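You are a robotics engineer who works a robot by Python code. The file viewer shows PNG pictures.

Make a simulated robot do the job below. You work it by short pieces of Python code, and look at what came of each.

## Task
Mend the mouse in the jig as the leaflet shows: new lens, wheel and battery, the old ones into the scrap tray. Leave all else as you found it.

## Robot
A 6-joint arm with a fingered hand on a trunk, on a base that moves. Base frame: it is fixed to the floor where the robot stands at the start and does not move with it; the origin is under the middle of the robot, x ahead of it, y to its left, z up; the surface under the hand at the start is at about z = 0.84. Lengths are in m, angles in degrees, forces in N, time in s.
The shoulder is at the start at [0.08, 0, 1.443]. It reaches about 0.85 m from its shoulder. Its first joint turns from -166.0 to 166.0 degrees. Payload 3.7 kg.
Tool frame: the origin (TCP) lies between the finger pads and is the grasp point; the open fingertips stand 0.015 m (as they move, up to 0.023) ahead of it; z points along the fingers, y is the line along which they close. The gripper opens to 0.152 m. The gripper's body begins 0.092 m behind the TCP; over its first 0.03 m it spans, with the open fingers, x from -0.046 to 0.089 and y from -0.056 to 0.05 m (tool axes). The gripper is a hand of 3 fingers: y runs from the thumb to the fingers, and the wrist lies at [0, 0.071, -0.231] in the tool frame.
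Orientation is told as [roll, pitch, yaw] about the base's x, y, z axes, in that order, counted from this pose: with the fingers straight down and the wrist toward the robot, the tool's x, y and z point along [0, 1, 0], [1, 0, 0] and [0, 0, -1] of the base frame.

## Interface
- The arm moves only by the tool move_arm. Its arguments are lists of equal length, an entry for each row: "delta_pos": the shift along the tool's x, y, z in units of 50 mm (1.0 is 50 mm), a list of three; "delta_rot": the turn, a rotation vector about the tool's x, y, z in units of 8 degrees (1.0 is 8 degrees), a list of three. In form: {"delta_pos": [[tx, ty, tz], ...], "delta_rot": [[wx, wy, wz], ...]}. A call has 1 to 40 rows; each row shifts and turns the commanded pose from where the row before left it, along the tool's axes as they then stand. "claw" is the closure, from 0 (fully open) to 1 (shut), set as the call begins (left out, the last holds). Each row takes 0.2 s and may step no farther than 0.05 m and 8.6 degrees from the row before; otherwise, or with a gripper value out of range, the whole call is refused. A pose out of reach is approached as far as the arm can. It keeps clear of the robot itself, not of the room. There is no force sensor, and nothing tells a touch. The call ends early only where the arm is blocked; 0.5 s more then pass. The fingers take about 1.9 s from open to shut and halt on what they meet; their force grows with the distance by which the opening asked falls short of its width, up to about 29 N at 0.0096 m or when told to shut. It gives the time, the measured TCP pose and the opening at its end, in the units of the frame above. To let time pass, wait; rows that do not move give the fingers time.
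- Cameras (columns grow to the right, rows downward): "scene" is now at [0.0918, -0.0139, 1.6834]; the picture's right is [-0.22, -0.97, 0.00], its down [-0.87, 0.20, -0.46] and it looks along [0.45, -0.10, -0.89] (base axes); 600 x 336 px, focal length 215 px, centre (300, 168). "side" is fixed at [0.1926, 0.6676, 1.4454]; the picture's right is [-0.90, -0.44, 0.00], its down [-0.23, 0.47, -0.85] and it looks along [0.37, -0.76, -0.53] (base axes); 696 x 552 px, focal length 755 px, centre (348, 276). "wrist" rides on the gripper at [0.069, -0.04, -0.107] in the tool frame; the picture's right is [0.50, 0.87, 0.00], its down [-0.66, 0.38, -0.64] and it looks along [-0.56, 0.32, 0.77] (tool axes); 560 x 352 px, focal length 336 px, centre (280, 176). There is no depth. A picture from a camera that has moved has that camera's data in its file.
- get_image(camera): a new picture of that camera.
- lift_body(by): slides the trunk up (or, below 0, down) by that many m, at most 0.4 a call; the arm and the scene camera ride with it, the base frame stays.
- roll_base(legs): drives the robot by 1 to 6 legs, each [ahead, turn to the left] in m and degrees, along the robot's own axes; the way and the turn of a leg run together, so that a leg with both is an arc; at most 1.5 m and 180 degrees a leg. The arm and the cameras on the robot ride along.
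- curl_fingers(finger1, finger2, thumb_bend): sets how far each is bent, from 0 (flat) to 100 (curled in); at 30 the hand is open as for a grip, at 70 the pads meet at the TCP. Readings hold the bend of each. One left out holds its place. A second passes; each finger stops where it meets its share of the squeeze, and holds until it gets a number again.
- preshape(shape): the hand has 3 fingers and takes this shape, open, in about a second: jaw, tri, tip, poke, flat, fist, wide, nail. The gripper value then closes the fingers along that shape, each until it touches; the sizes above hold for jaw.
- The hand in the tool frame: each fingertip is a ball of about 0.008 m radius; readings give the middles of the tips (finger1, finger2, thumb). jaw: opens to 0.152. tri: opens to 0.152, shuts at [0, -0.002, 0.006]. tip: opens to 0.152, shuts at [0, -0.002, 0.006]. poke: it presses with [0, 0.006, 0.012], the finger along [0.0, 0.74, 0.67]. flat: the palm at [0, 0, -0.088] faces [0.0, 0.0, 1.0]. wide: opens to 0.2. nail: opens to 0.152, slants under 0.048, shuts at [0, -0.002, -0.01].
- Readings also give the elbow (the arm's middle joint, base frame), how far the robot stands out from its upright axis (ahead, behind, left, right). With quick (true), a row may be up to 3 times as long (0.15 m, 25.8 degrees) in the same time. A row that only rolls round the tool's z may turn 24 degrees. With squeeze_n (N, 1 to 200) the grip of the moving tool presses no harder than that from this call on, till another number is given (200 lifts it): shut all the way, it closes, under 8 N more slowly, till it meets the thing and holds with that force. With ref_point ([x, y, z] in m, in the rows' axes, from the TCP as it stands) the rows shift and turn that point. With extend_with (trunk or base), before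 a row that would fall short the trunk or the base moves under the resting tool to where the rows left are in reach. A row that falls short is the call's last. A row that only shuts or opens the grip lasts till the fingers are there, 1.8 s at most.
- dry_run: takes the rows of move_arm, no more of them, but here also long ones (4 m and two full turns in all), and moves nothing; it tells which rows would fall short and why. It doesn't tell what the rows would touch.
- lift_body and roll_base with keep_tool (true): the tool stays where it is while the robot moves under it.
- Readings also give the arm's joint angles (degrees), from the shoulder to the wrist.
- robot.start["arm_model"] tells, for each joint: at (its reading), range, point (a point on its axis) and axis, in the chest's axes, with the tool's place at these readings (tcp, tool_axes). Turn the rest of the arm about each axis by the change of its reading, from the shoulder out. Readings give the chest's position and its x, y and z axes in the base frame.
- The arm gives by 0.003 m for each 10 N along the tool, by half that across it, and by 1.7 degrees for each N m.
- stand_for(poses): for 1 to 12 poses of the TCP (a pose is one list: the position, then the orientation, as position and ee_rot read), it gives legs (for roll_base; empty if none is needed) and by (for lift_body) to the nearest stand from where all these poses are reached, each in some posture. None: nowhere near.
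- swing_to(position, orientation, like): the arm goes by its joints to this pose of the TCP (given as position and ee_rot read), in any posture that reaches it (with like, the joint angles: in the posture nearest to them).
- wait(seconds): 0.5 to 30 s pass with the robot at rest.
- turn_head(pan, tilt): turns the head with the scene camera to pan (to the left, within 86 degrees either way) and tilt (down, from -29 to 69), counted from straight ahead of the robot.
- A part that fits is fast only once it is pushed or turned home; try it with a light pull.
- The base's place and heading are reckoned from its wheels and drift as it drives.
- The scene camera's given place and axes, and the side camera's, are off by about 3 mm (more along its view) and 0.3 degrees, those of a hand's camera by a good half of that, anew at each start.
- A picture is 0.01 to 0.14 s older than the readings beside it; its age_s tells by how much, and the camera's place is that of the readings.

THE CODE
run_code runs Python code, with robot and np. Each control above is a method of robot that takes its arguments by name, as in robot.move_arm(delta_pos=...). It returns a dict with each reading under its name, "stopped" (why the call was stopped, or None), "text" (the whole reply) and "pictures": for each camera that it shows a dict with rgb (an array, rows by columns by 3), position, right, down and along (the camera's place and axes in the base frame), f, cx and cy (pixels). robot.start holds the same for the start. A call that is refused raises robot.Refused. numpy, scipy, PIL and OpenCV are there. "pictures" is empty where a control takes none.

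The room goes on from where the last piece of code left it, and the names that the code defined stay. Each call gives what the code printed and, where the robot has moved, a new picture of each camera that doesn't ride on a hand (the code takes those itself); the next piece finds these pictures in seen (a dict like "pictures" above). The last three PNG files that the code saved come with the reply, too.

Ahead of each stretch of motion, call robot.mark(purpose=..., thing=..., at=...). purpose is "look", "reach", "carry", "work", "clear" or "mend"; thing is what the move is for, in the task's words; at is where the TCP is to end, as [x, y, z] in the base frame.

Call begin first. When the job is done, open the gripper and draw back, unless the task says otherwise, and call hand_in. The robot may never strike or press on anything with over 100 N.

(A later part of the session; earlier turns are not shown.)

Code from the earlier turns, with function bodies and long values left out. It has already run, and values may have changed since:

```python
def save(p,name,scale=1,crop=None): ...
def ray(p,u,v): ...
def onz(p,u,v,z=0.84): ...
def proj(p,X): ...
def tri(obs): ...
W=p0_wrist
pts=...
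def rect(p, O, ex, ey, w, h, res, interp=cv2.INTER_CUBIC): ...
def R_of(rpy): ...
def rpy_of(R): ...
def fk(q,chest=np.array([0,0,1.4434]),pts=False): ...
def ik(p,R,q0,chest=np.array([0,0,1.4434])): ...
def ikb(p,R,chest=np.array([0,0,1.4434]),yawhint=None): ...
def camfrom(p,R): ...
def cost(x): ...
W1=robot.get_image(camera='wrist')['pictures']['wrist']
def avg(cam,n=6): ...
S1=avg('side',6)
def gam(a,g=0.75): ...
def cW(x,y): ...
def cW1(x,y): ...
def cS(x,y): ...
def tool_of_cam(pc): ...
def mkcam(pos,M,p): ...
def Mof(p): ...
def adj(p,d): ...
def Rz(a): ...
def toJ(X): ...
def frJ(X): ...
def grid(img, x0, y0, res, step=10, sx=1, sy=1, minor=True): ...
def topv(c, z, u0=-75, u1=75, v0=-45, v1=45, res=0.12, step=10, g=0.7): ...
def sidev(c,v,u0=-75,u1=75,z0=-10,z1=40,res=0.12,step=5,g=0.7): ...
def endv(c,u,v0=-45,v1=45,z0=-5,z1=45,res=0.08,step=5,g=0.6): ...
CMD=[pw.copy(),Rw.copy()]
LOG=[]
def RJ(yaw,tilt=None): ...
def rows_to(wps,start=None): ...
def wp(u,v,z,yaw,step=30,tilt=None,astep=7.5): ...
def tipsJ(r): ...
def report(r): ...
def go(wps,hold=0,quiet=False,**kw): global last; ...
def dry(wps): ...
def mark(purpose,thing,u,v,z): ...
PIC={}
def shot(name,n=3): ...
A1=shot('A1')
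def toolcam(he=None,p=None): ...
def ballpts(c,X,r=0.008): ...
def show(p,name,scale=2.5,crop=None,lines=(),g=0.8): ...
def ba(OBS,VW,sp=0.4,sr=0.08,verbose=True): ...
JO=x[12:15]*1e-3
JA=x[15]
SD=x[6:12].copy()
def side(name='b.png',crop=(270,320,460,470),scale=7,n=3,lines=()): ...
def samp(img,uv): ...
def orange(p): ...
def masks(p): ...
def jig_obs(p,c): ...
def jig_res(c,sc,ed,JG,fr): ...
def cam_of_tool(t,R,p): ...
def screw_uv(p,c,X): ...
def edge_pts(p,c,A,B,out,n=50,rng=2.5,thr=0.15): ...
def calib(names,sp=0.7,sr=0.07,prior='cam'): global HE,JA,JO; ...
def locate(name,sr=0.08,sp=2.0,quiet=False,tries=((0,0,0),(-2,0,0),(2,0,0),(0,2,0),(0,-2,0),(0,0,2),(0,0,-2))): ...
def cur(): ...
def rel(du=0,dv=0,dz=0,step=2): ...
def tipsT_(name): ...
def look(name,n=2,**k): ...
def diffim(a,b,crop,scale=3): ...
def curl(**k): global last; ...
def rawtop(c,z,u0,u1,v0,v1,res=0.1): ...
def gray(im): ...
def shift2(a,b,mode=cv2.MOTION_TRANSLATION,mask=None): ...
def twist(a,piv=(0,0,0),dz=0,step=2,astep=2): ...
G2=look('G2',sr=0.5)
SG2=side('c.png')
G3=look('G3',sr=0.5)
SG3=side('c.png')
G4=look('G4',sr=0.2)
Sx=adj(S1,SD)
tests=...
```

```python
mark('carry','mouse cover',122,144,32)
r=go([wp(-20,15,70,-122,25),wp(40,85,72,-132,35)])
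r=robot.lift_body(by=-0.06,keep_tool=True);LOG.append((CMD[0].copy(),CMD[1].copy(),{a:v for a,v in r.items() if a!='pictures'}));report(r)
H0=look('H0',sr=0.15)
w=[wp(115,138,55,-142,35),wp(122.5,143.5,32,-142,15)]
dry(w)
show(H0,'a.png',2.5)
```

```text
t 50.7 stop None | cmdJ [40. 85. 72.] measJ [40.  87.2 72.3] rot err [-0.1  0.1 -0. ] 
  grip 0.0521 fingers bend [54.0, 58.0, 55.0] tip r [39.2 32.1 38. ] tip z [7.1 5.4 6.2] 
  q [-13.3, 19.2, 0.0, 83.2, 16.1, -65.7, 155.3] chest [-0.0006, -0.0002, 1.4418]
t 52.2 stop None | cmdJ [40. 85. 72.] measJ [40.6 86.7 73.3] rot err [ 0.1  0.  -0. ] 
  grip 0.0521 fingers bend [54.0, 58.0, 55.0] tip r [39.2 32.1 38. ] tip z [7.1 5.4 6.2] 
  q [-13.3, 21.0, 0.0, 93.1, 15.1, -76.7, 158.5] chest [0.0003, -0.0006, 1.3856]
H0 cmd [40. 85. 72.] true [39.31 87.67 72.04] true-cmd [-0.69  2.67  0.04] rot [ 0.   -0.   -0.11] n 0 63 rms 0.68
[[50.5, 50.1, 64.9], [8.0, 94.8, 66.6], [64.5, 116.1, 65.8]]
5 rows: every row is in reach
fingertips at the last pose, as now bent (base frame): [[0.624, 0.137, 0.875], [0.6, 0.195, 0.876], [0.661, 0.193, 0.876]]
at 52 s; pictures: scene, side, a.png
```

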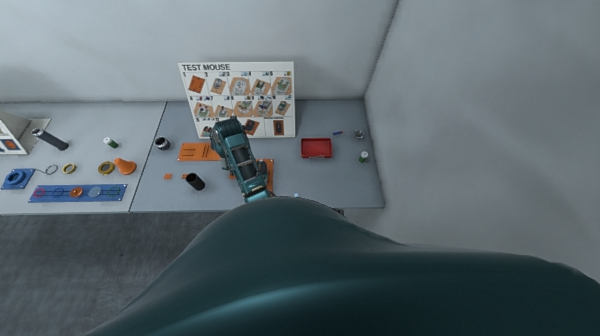

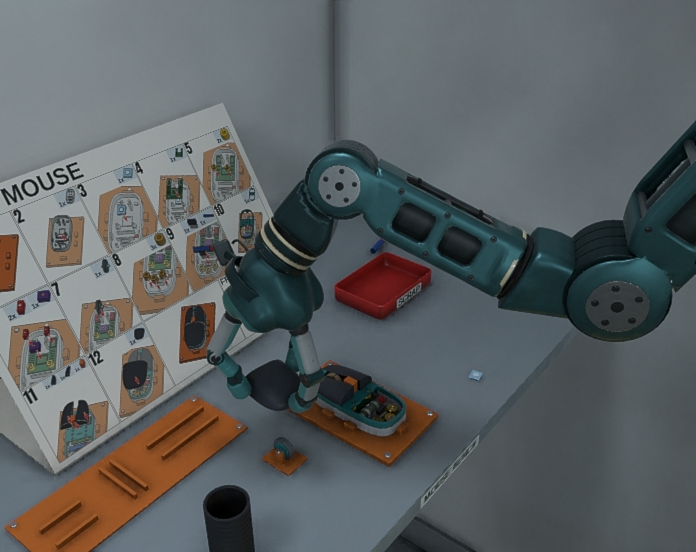

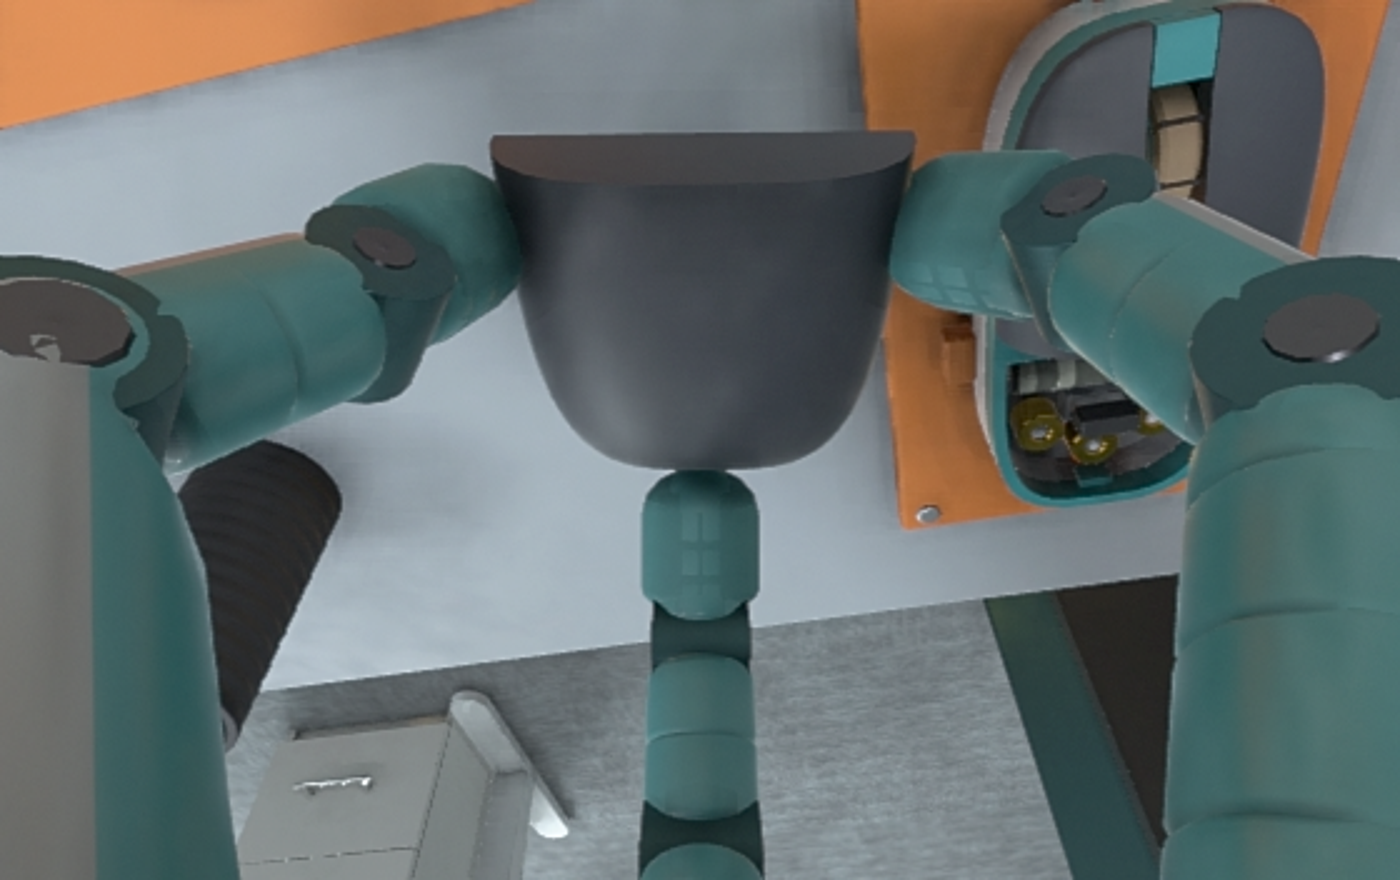

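```python
r=go([wp(115,137,55,-142,35),wp(122,142,30,-142,15)])
def lookr(name,n=2,off=None):
    # picture away from the jig: pose from the readings
    p=avg('wrist',n);p['cmd']=(CMD[0].copy(),CMD[1].copy());p['read']=LOG[-1][2];PIC[name]=p
    t,R=tool_of_cam(p);t2=np.array(p['read']['position'])
    print(name,'cam TCP',np.round(toJ(t),1),'read',np.round(toJ(t2),1),'cmd',np.round(toJ(CMD[0]),1))
    tt=(t+t2+Rz(JA)@np.array([-0.001,0.0004,-0.0003]))/2 if off is None else CMD[0]+Rz(JA)@np.array(off)*1e-3
    p['tool']=(tt,CMD[1].copy());p['cam']=cam_of_tool(tt,CMD[1],p);return p
H1=lookr('H1')
show(H1,'a.png',2.5)
SH1=side('c.png',(120,350,460,520),4.4)
save(np.concatenate([topv(H1['cam'],2,70,180,90,210,0.16),topv(W['cam'],2,70,180,90,210,0.16)],1),'b.png')
```

```text
t 53.6 stop None | cmdJ [122. 142.  30.] measJ [122.3 143.   30.7] rot err [-0.2 -0.   0.3] 
  grip 0.052 fingers bend [54.0, 58.0, 55.0] tip r [39.2 32.1 38. ] tip z [7.1 5.4 6.2] 
  q [-16.6, 38.7, 0.0, 52.4, 8.1, -52.0, 167.2] chest [0.0004, -0.0004, 1.3856]
H1 cam TCP [119.4 142.9  28.5] read [122.3 143.   30.7] cmd [122. 142.  30.]
at 54 s; pictures: scene, side, a.png, c.png, b.png
```

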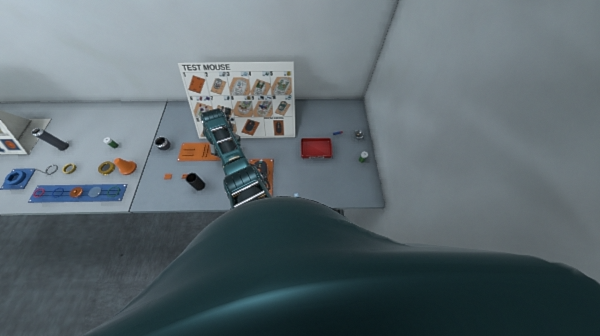

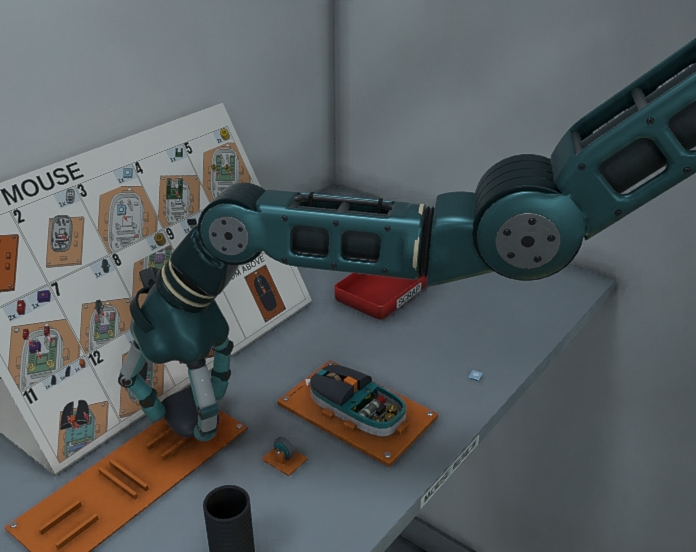

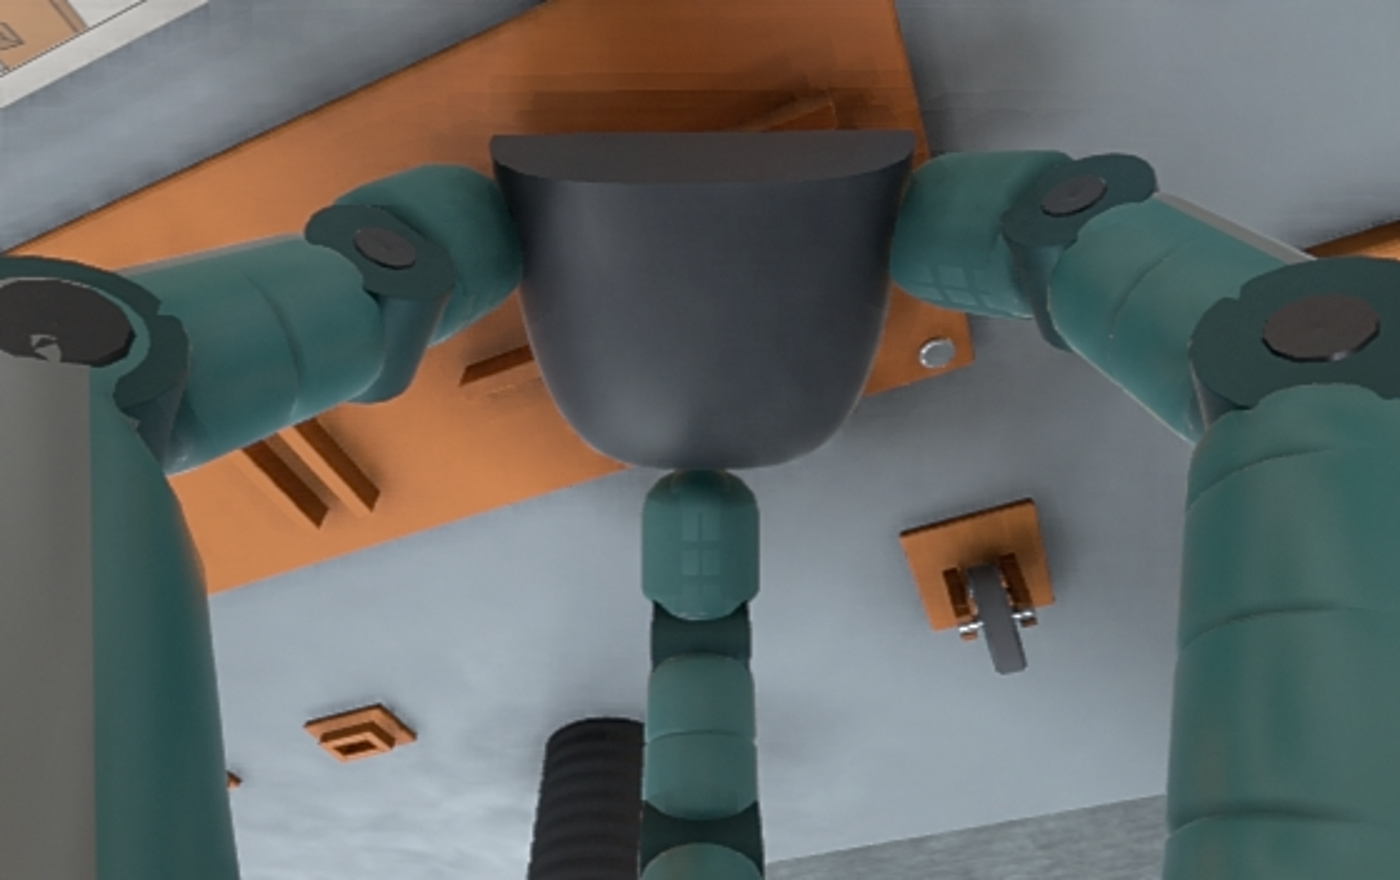

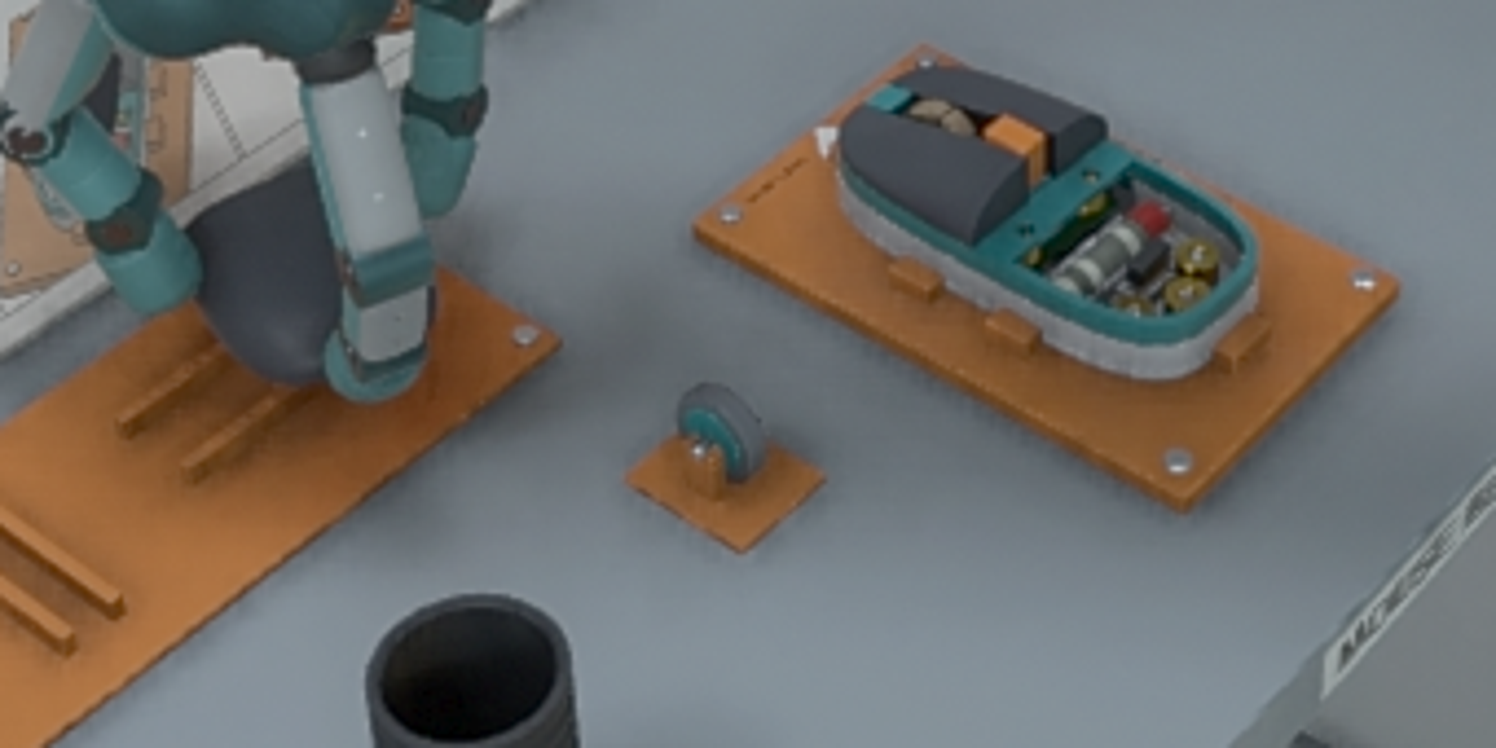

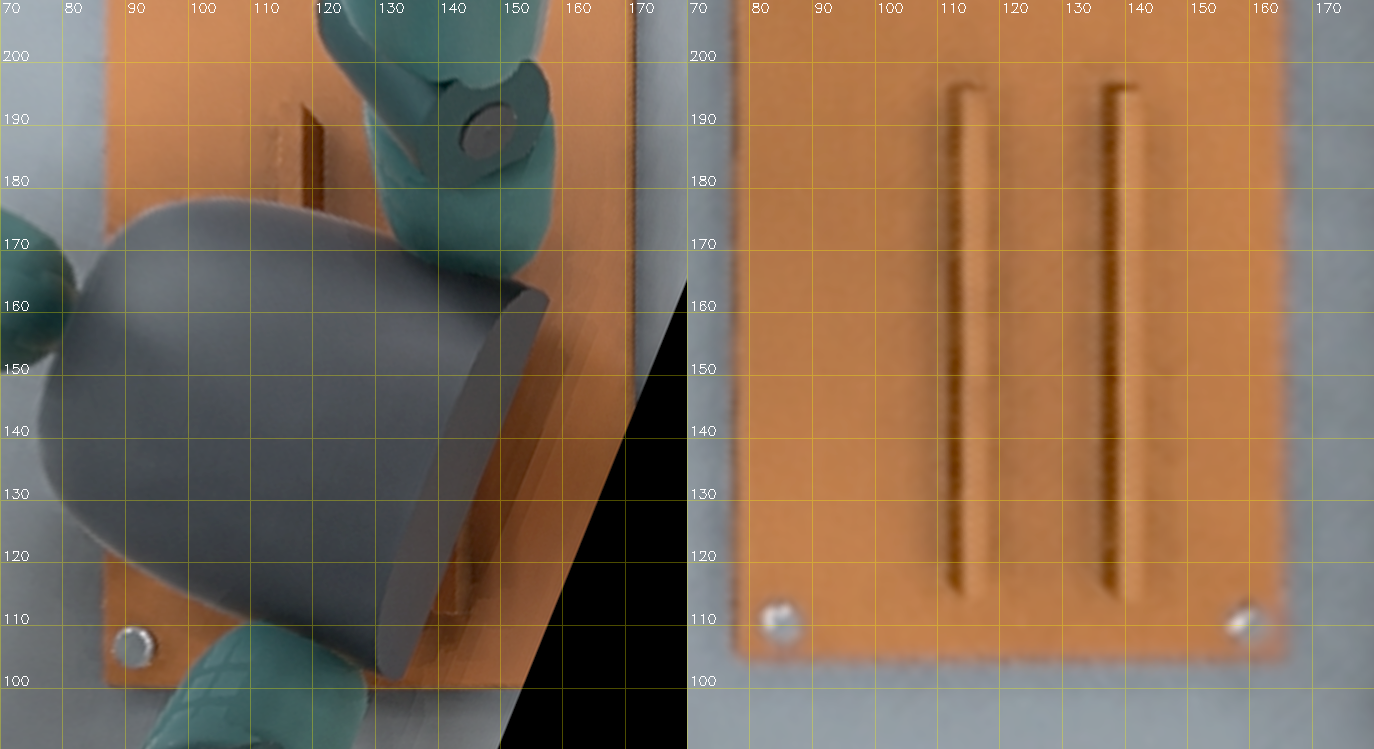

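```python
r=go([wp(122.5,142,17,-142,7),wp(122.5,142,12.5,-142,2.3)])
H2=lookr('H2')
mark('clear','mouse cover',122,142,45)
r=curl(finger1=50,thumb_bend=50,finger2=53.5)
H3=lookr('H3')
COVER_PARK=(CMD[0].copy(),CMD[1].copy())
save(np.concatenate([show(H2,None,3,(50,0,520,240)),show(H3,None,3,(50,0,520,240))]),'a.png')
SH3=side('c.png',(120,350,300,500),7)
```

```text
t 54.8 stop None | cmdJ [122.5 142.   12.5] measJ [124.4 144.4  15.6] rot err [-0.1 -0.4  0.3] 
  grip 0.0534 fingers bend [53.0, 57.0, 54.0] tip r [40.5 34.  38.5] tip z [5.6 6.3 6.4] 
  q [-16.6, 39.8, 0.0, 47.1, 8.4, -47.4, 166.5] chest [-0.0019, -0.0002, 1.3854]
H2 cam TCP [123.6 144.8  15. ] read [124.4 144.4  15.6] cmd [122.5 142.   12.5]
t 55.9 stop None | cmdJ [122.5 142.   12.5] measJ [123.5 143.6  13. ] rot err [-0.1 -0.1  0.4] 
  grip 0.0659 fingers bend [50.0, 53.0, 50.0] tip r [46.  40.5 46.7] tip z [5.6 5.4 6.2] 
  q [-16.6, 39.8, 0.0, 46.5, 8.7, -47.1, 166.3] chest [-0.0004, 0.0003, 1.3853]
H3 cam TCP [122.1 144.4  11.6] read [123.5 143.6  13. ] cmd [122.5 142.   12.5]
at 56 s; pictures: scene, side, a.png, c.png
```

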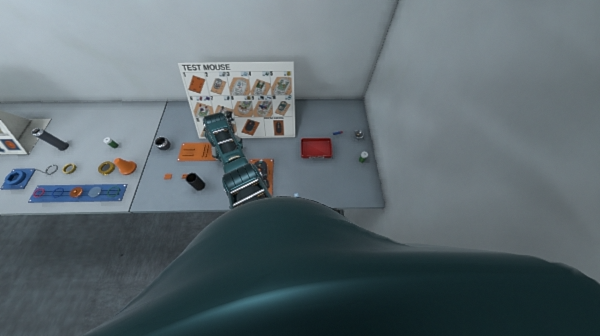

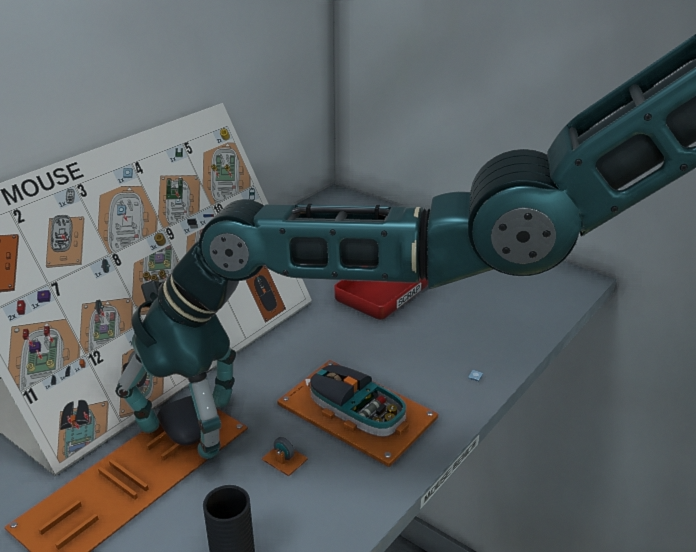

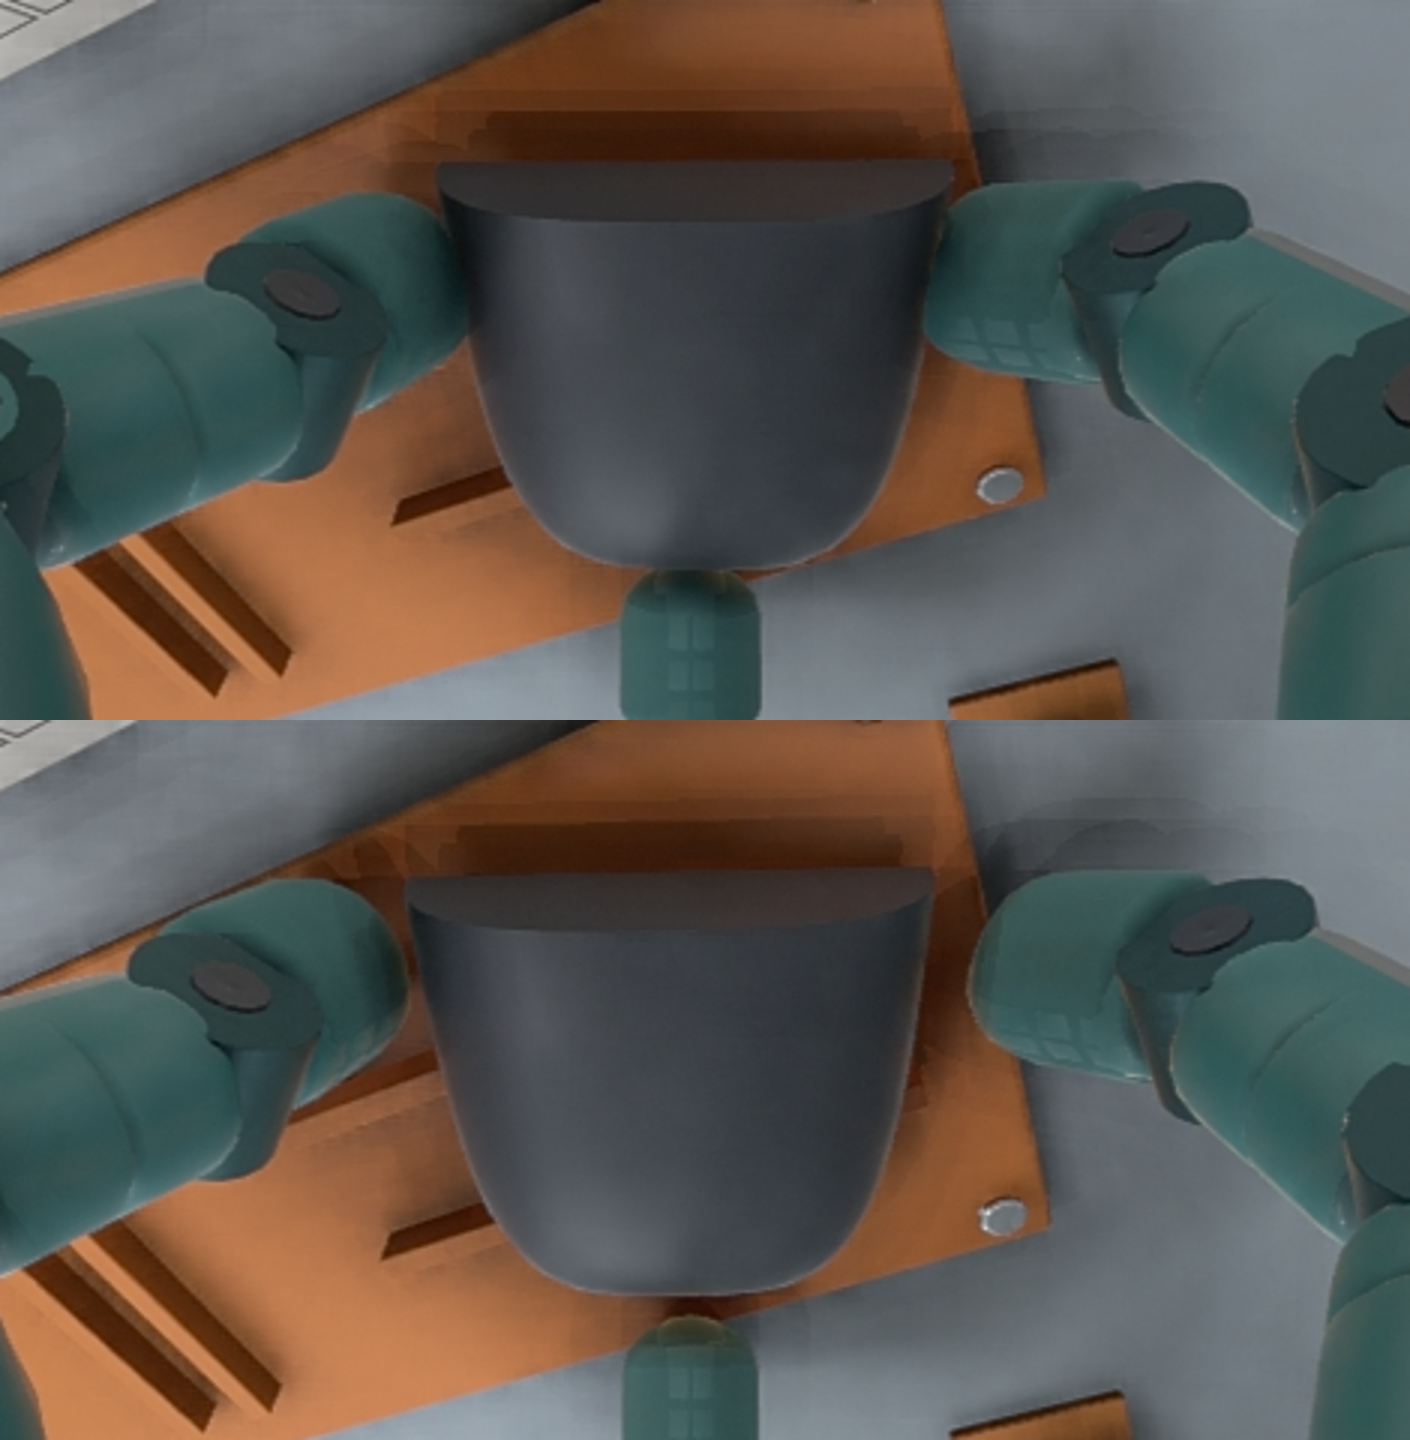

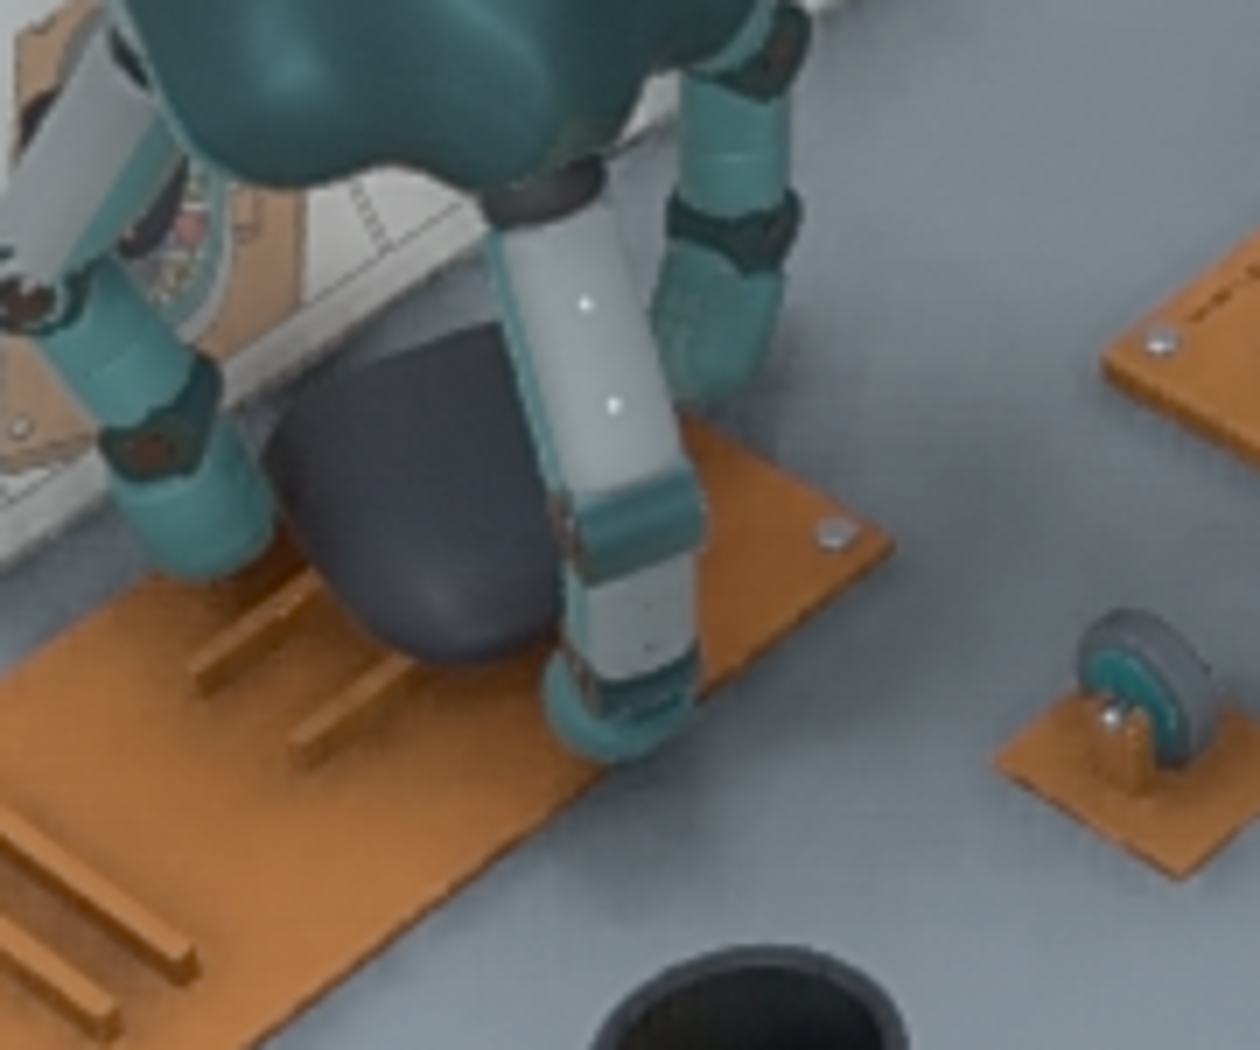

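```python
r=go([wp(122.5,142,48,-142,12),wp(90,110,70,-138,35)],quiet=True)
mark('reach','mouse frame',0,0,62)
r=go([wp(5,5,66,-120,35)])
I0=look('I0',n=4,sr=0.12)
show(I0,'a.png',3,(50,0,520,300),g=0.6)
save(topv(I0['cam'],12,-70,70,-40,40,0.1,g=0.55),'b.png')
SI0=side('c.png',(120,350,460,520),4.4)
```

```text
t 58.9 stop None | cmdJ [ 5.  5. 66.] measJ [ 7.1  7.7 65.6] rot err [-0.1 -0.1 -0. ] 
  grip 0.0655 fingers bend [50.0, 53.0, 50.0] tip r [46.  40.5 46.4] tip z [5.6 5.4 6.1] 
  q [-1.9, 12.5, 0.0, 104.4, 27.8, -87.2, 139.5] chest [-0.0001, 0.0006, 1.3855]
I0 cmd [ 5.  5. 66.] true [ 5.42  7.22 65.23] true-cmd [ 0.42  2.22 -0.77] rot [-0.03  0.    0.09] n 2 93 rms 0.44
[[28.4, -32.6, 59.7], [-35.1, 6.9, 59.8], [28.9, 47.2, 59.1]]
at 59 s; pictures: scene, side, a.png, b.png, c.png
```

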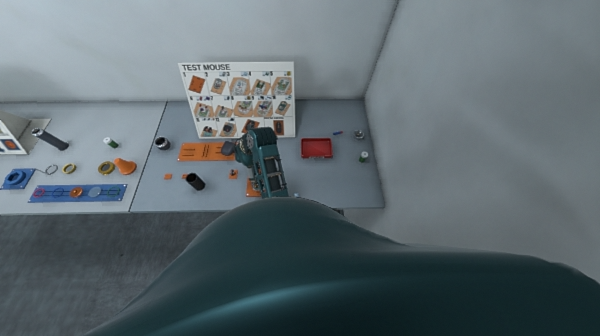

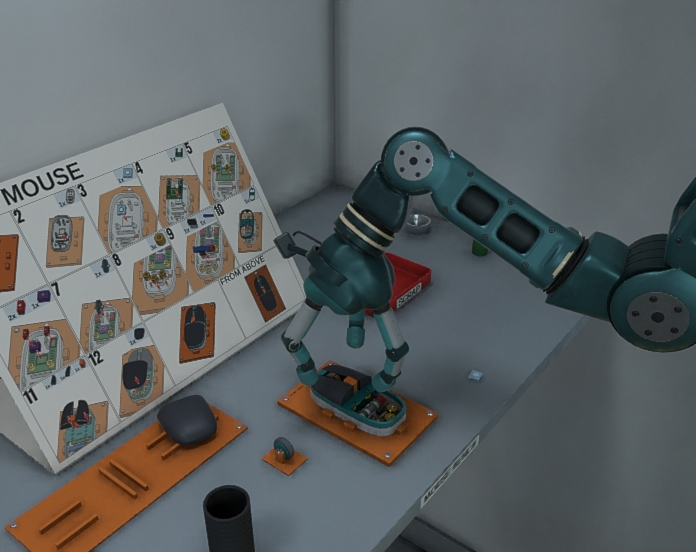

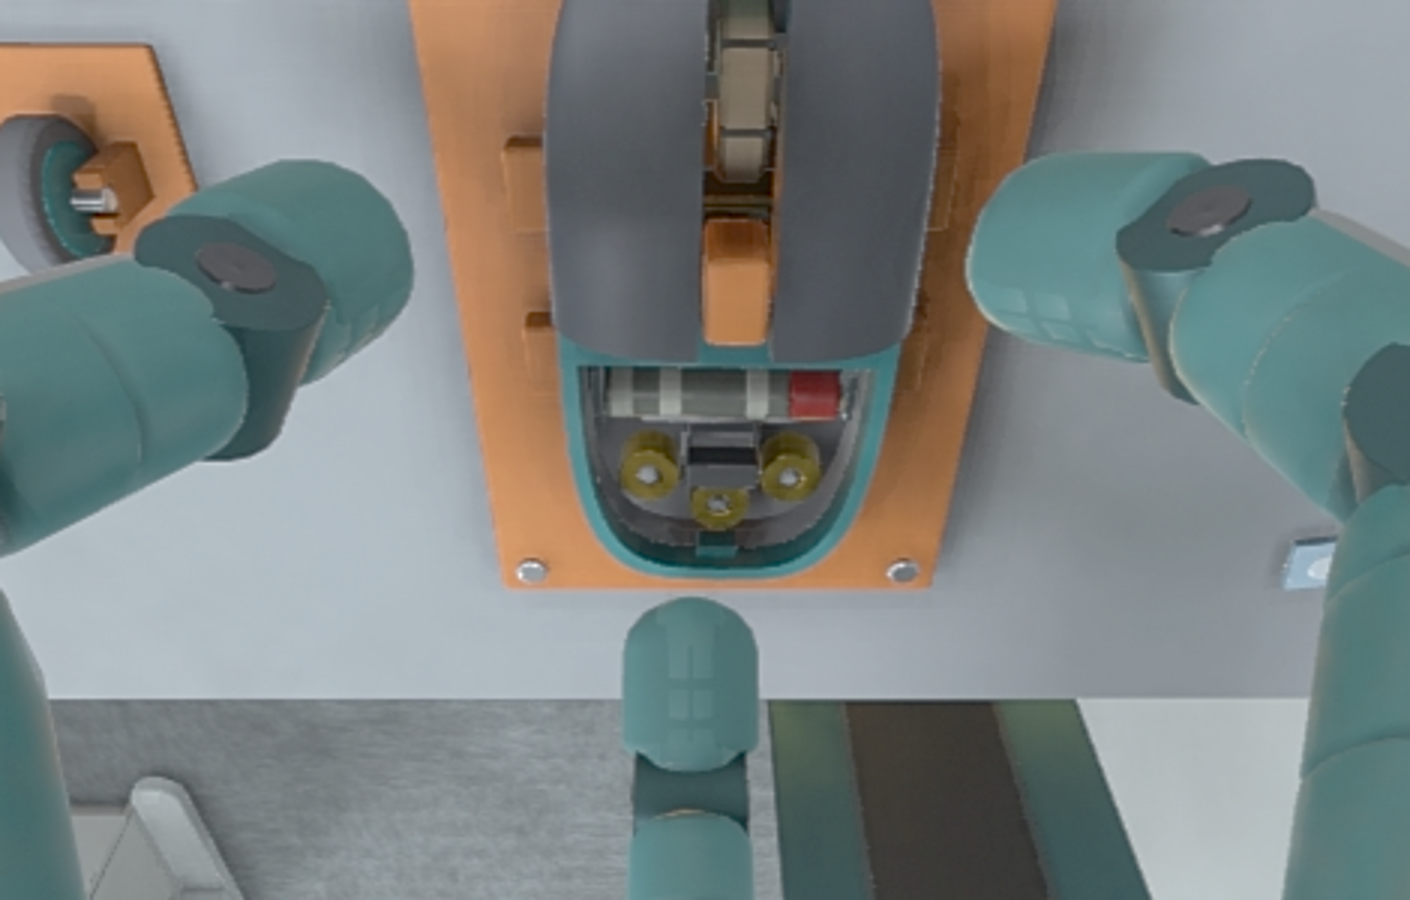

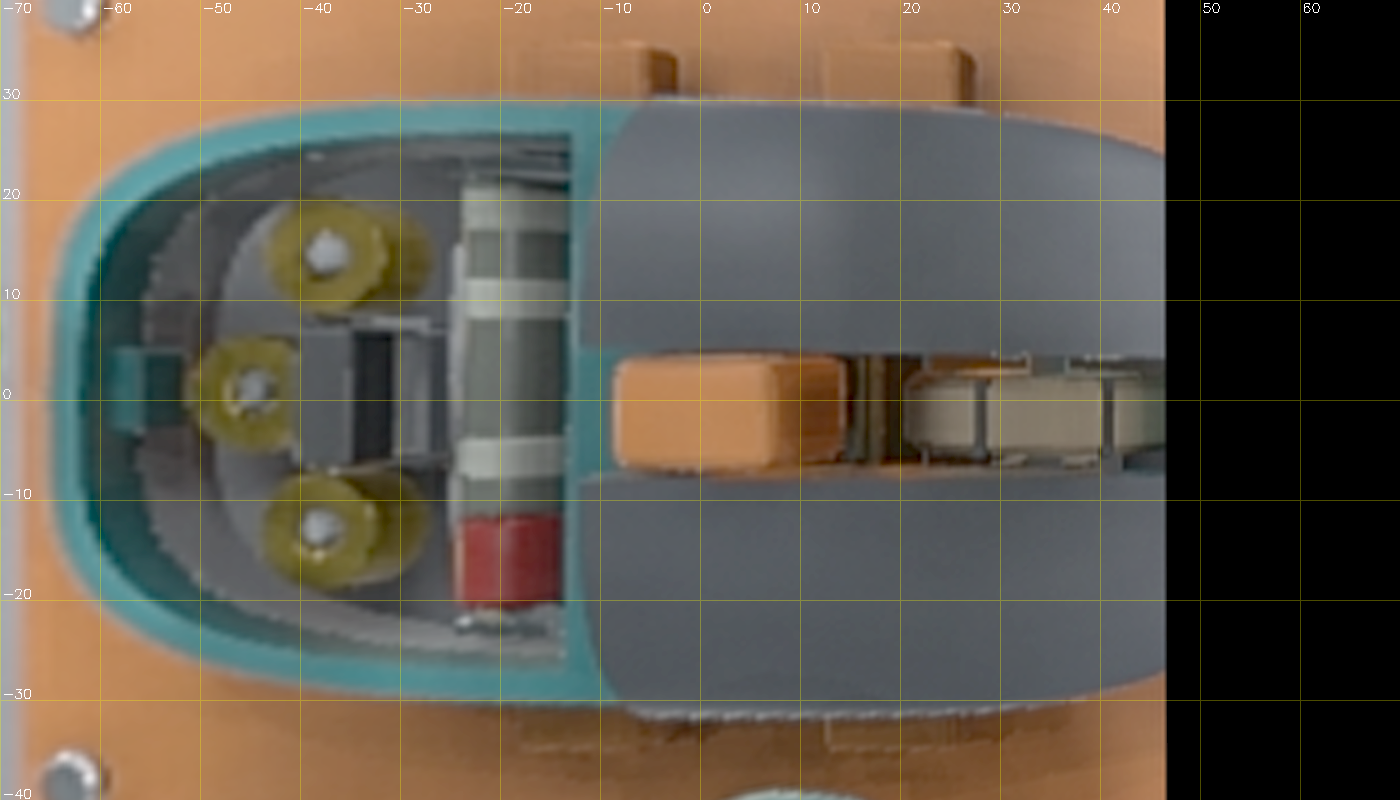

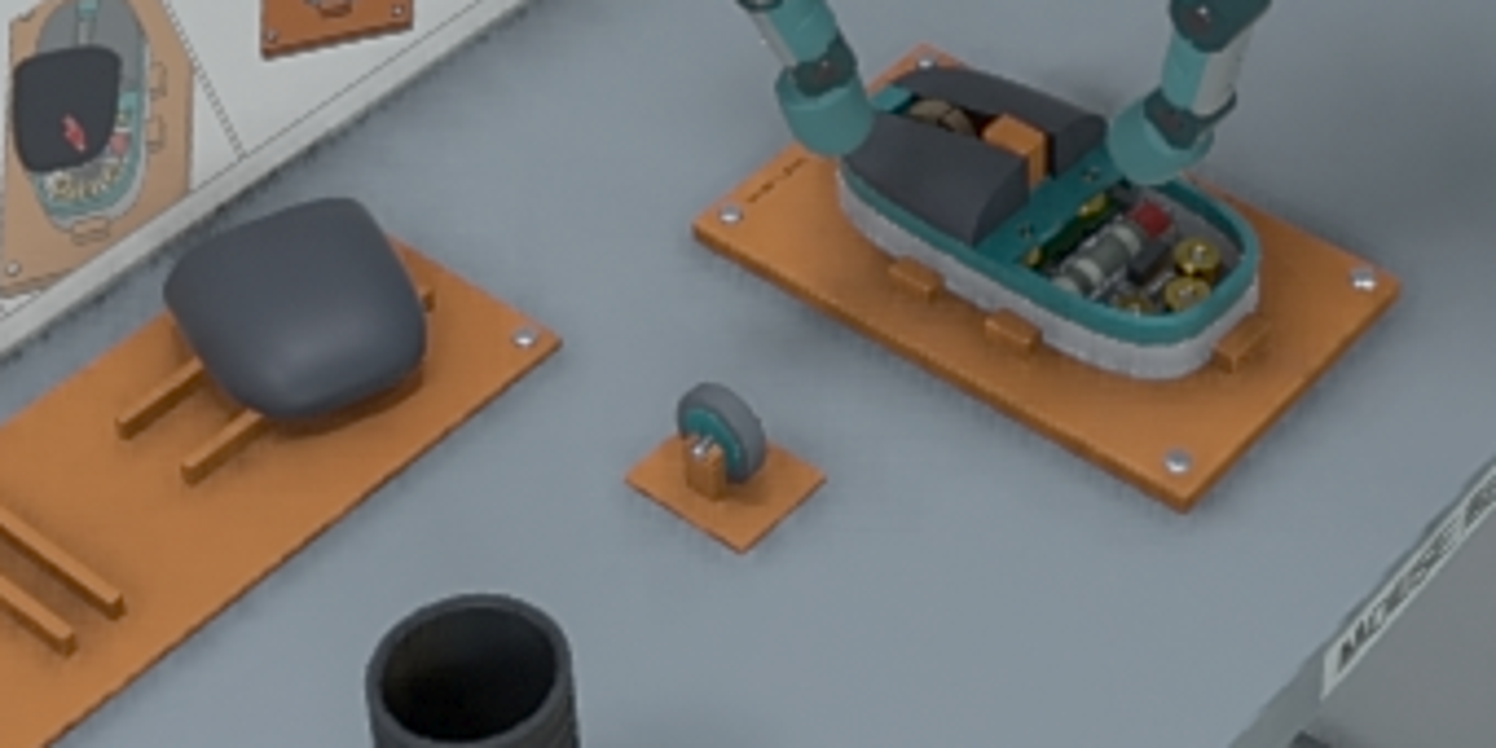

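```python
OFF=np.array([0.2,2.2,-0.7])
mark('reach','mouse frame',-30.7,-1.7,26.3)
r=go([wp(-28,-1.5,44,-121,22),wp(-30.7,-1.7,36,-121,8)],quiet=True)
I1=look('I1',n=3)
e=np.array([-30.5,0.5,25.6])-I1['off'][:3]
r=go([wp(*e,-121,5)])
I2=look('I2',n=3)
r=curl(finger1=53.7,thumb_bend=53.7,finger2=55.8)
r=go([],hold=1)
I3=look('I3')
save(np.concatenate([show(I2,None,3,(50,0,520,240),g=0.6),show(I3,None,3,(50,0,520,240),g=0.6)]),'a.png')
SI3=side('c.png')
```

```text
I1 cmd [-30.7  -1.7  36. ] true [-31.92  -0.33  34.17] true-cmd [-1.22  1.37 -1.83] rot [-0.01  0.01  0.03] n 2 83 rms 0.54
[[-9.6, -40.5, 28.6], [-72.4, 0.1, 28.8], [-7.7, 39.3, 28.1]]
t 60.7 stop None | cmdJ [-29.3  -0.9  27.4] measJ [-29.7  -0.7  27. ] rot err [-0.1 -0.   0.1] 
  grip 0.0655 fingers bend [50.0, 53.0, 50.0] tip r [46.  40.5 46.4] tip z [5.6 5.4 6.1] 
  q [-2.4, 4.8, 0.0, 105.9, 27.3, -81.1, 137.9] chest [0.0005, -0.0005, 1.3854]
I2 cmd [-29.3  -0.9  27.4] true [-30.93  -0.28  25.87] true-cmd [-1.66  0.59 -1.56] rot [-0.01  0.01  0.04] n 2 71 rms 0.59
[[-8.6, -40.5, 20.3], [-71.4, 0.1, 20.5], [-6.7, 39.3, 19.8]]
t 62.0 stop None | cmdJ [-29.3  -0.9  27.4] measJ [-28.7  -0.3  27. ] rot err [-0.1 -0.1  0.2] 
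  grip 0.0546 fingers bend [53.0, 55.0, 53.0] tip r [40.5 37.3 39.8] tip z [6.8 6.1 6.1] 
  q [-2.5, 4.9, 0.0, 105.8, 27.3, -81.1, 137.9] chest [0.0005, -0.0003, 1.3854]
t 62.7 stop None | cmdJ [-29.3  -0.9  27.4] measJ [-28.9  -0.4  27.5] rot err [-0.1 -0.1  0.1] 
  grip 0.0572 fingers bend [52.0, 54.0, 55.0] tip r [42.4 38.  41.1] tip z [7.2 7.3 7.6] 
  q [-2.5, 4.9, 0.0, 105.9, 27.3, -81.1, 138.0] chest [0.0003, -0.0003, 1.3854]
I3 cmd [-29.3  -0.9  27.4] true [-30.26   0.53  26.64] true-cmd [-0.98  1.4  -0.79] rot [-0.01 -0.01  0.03] n 2 70 rms 0.51
[[-9.9, -36.7, 19.5], [-68.2, 1.4, 19.3], [-8.8, 35.6, 19.0]]
at 63 s; pictures: scene, side, a.png, c.png
```

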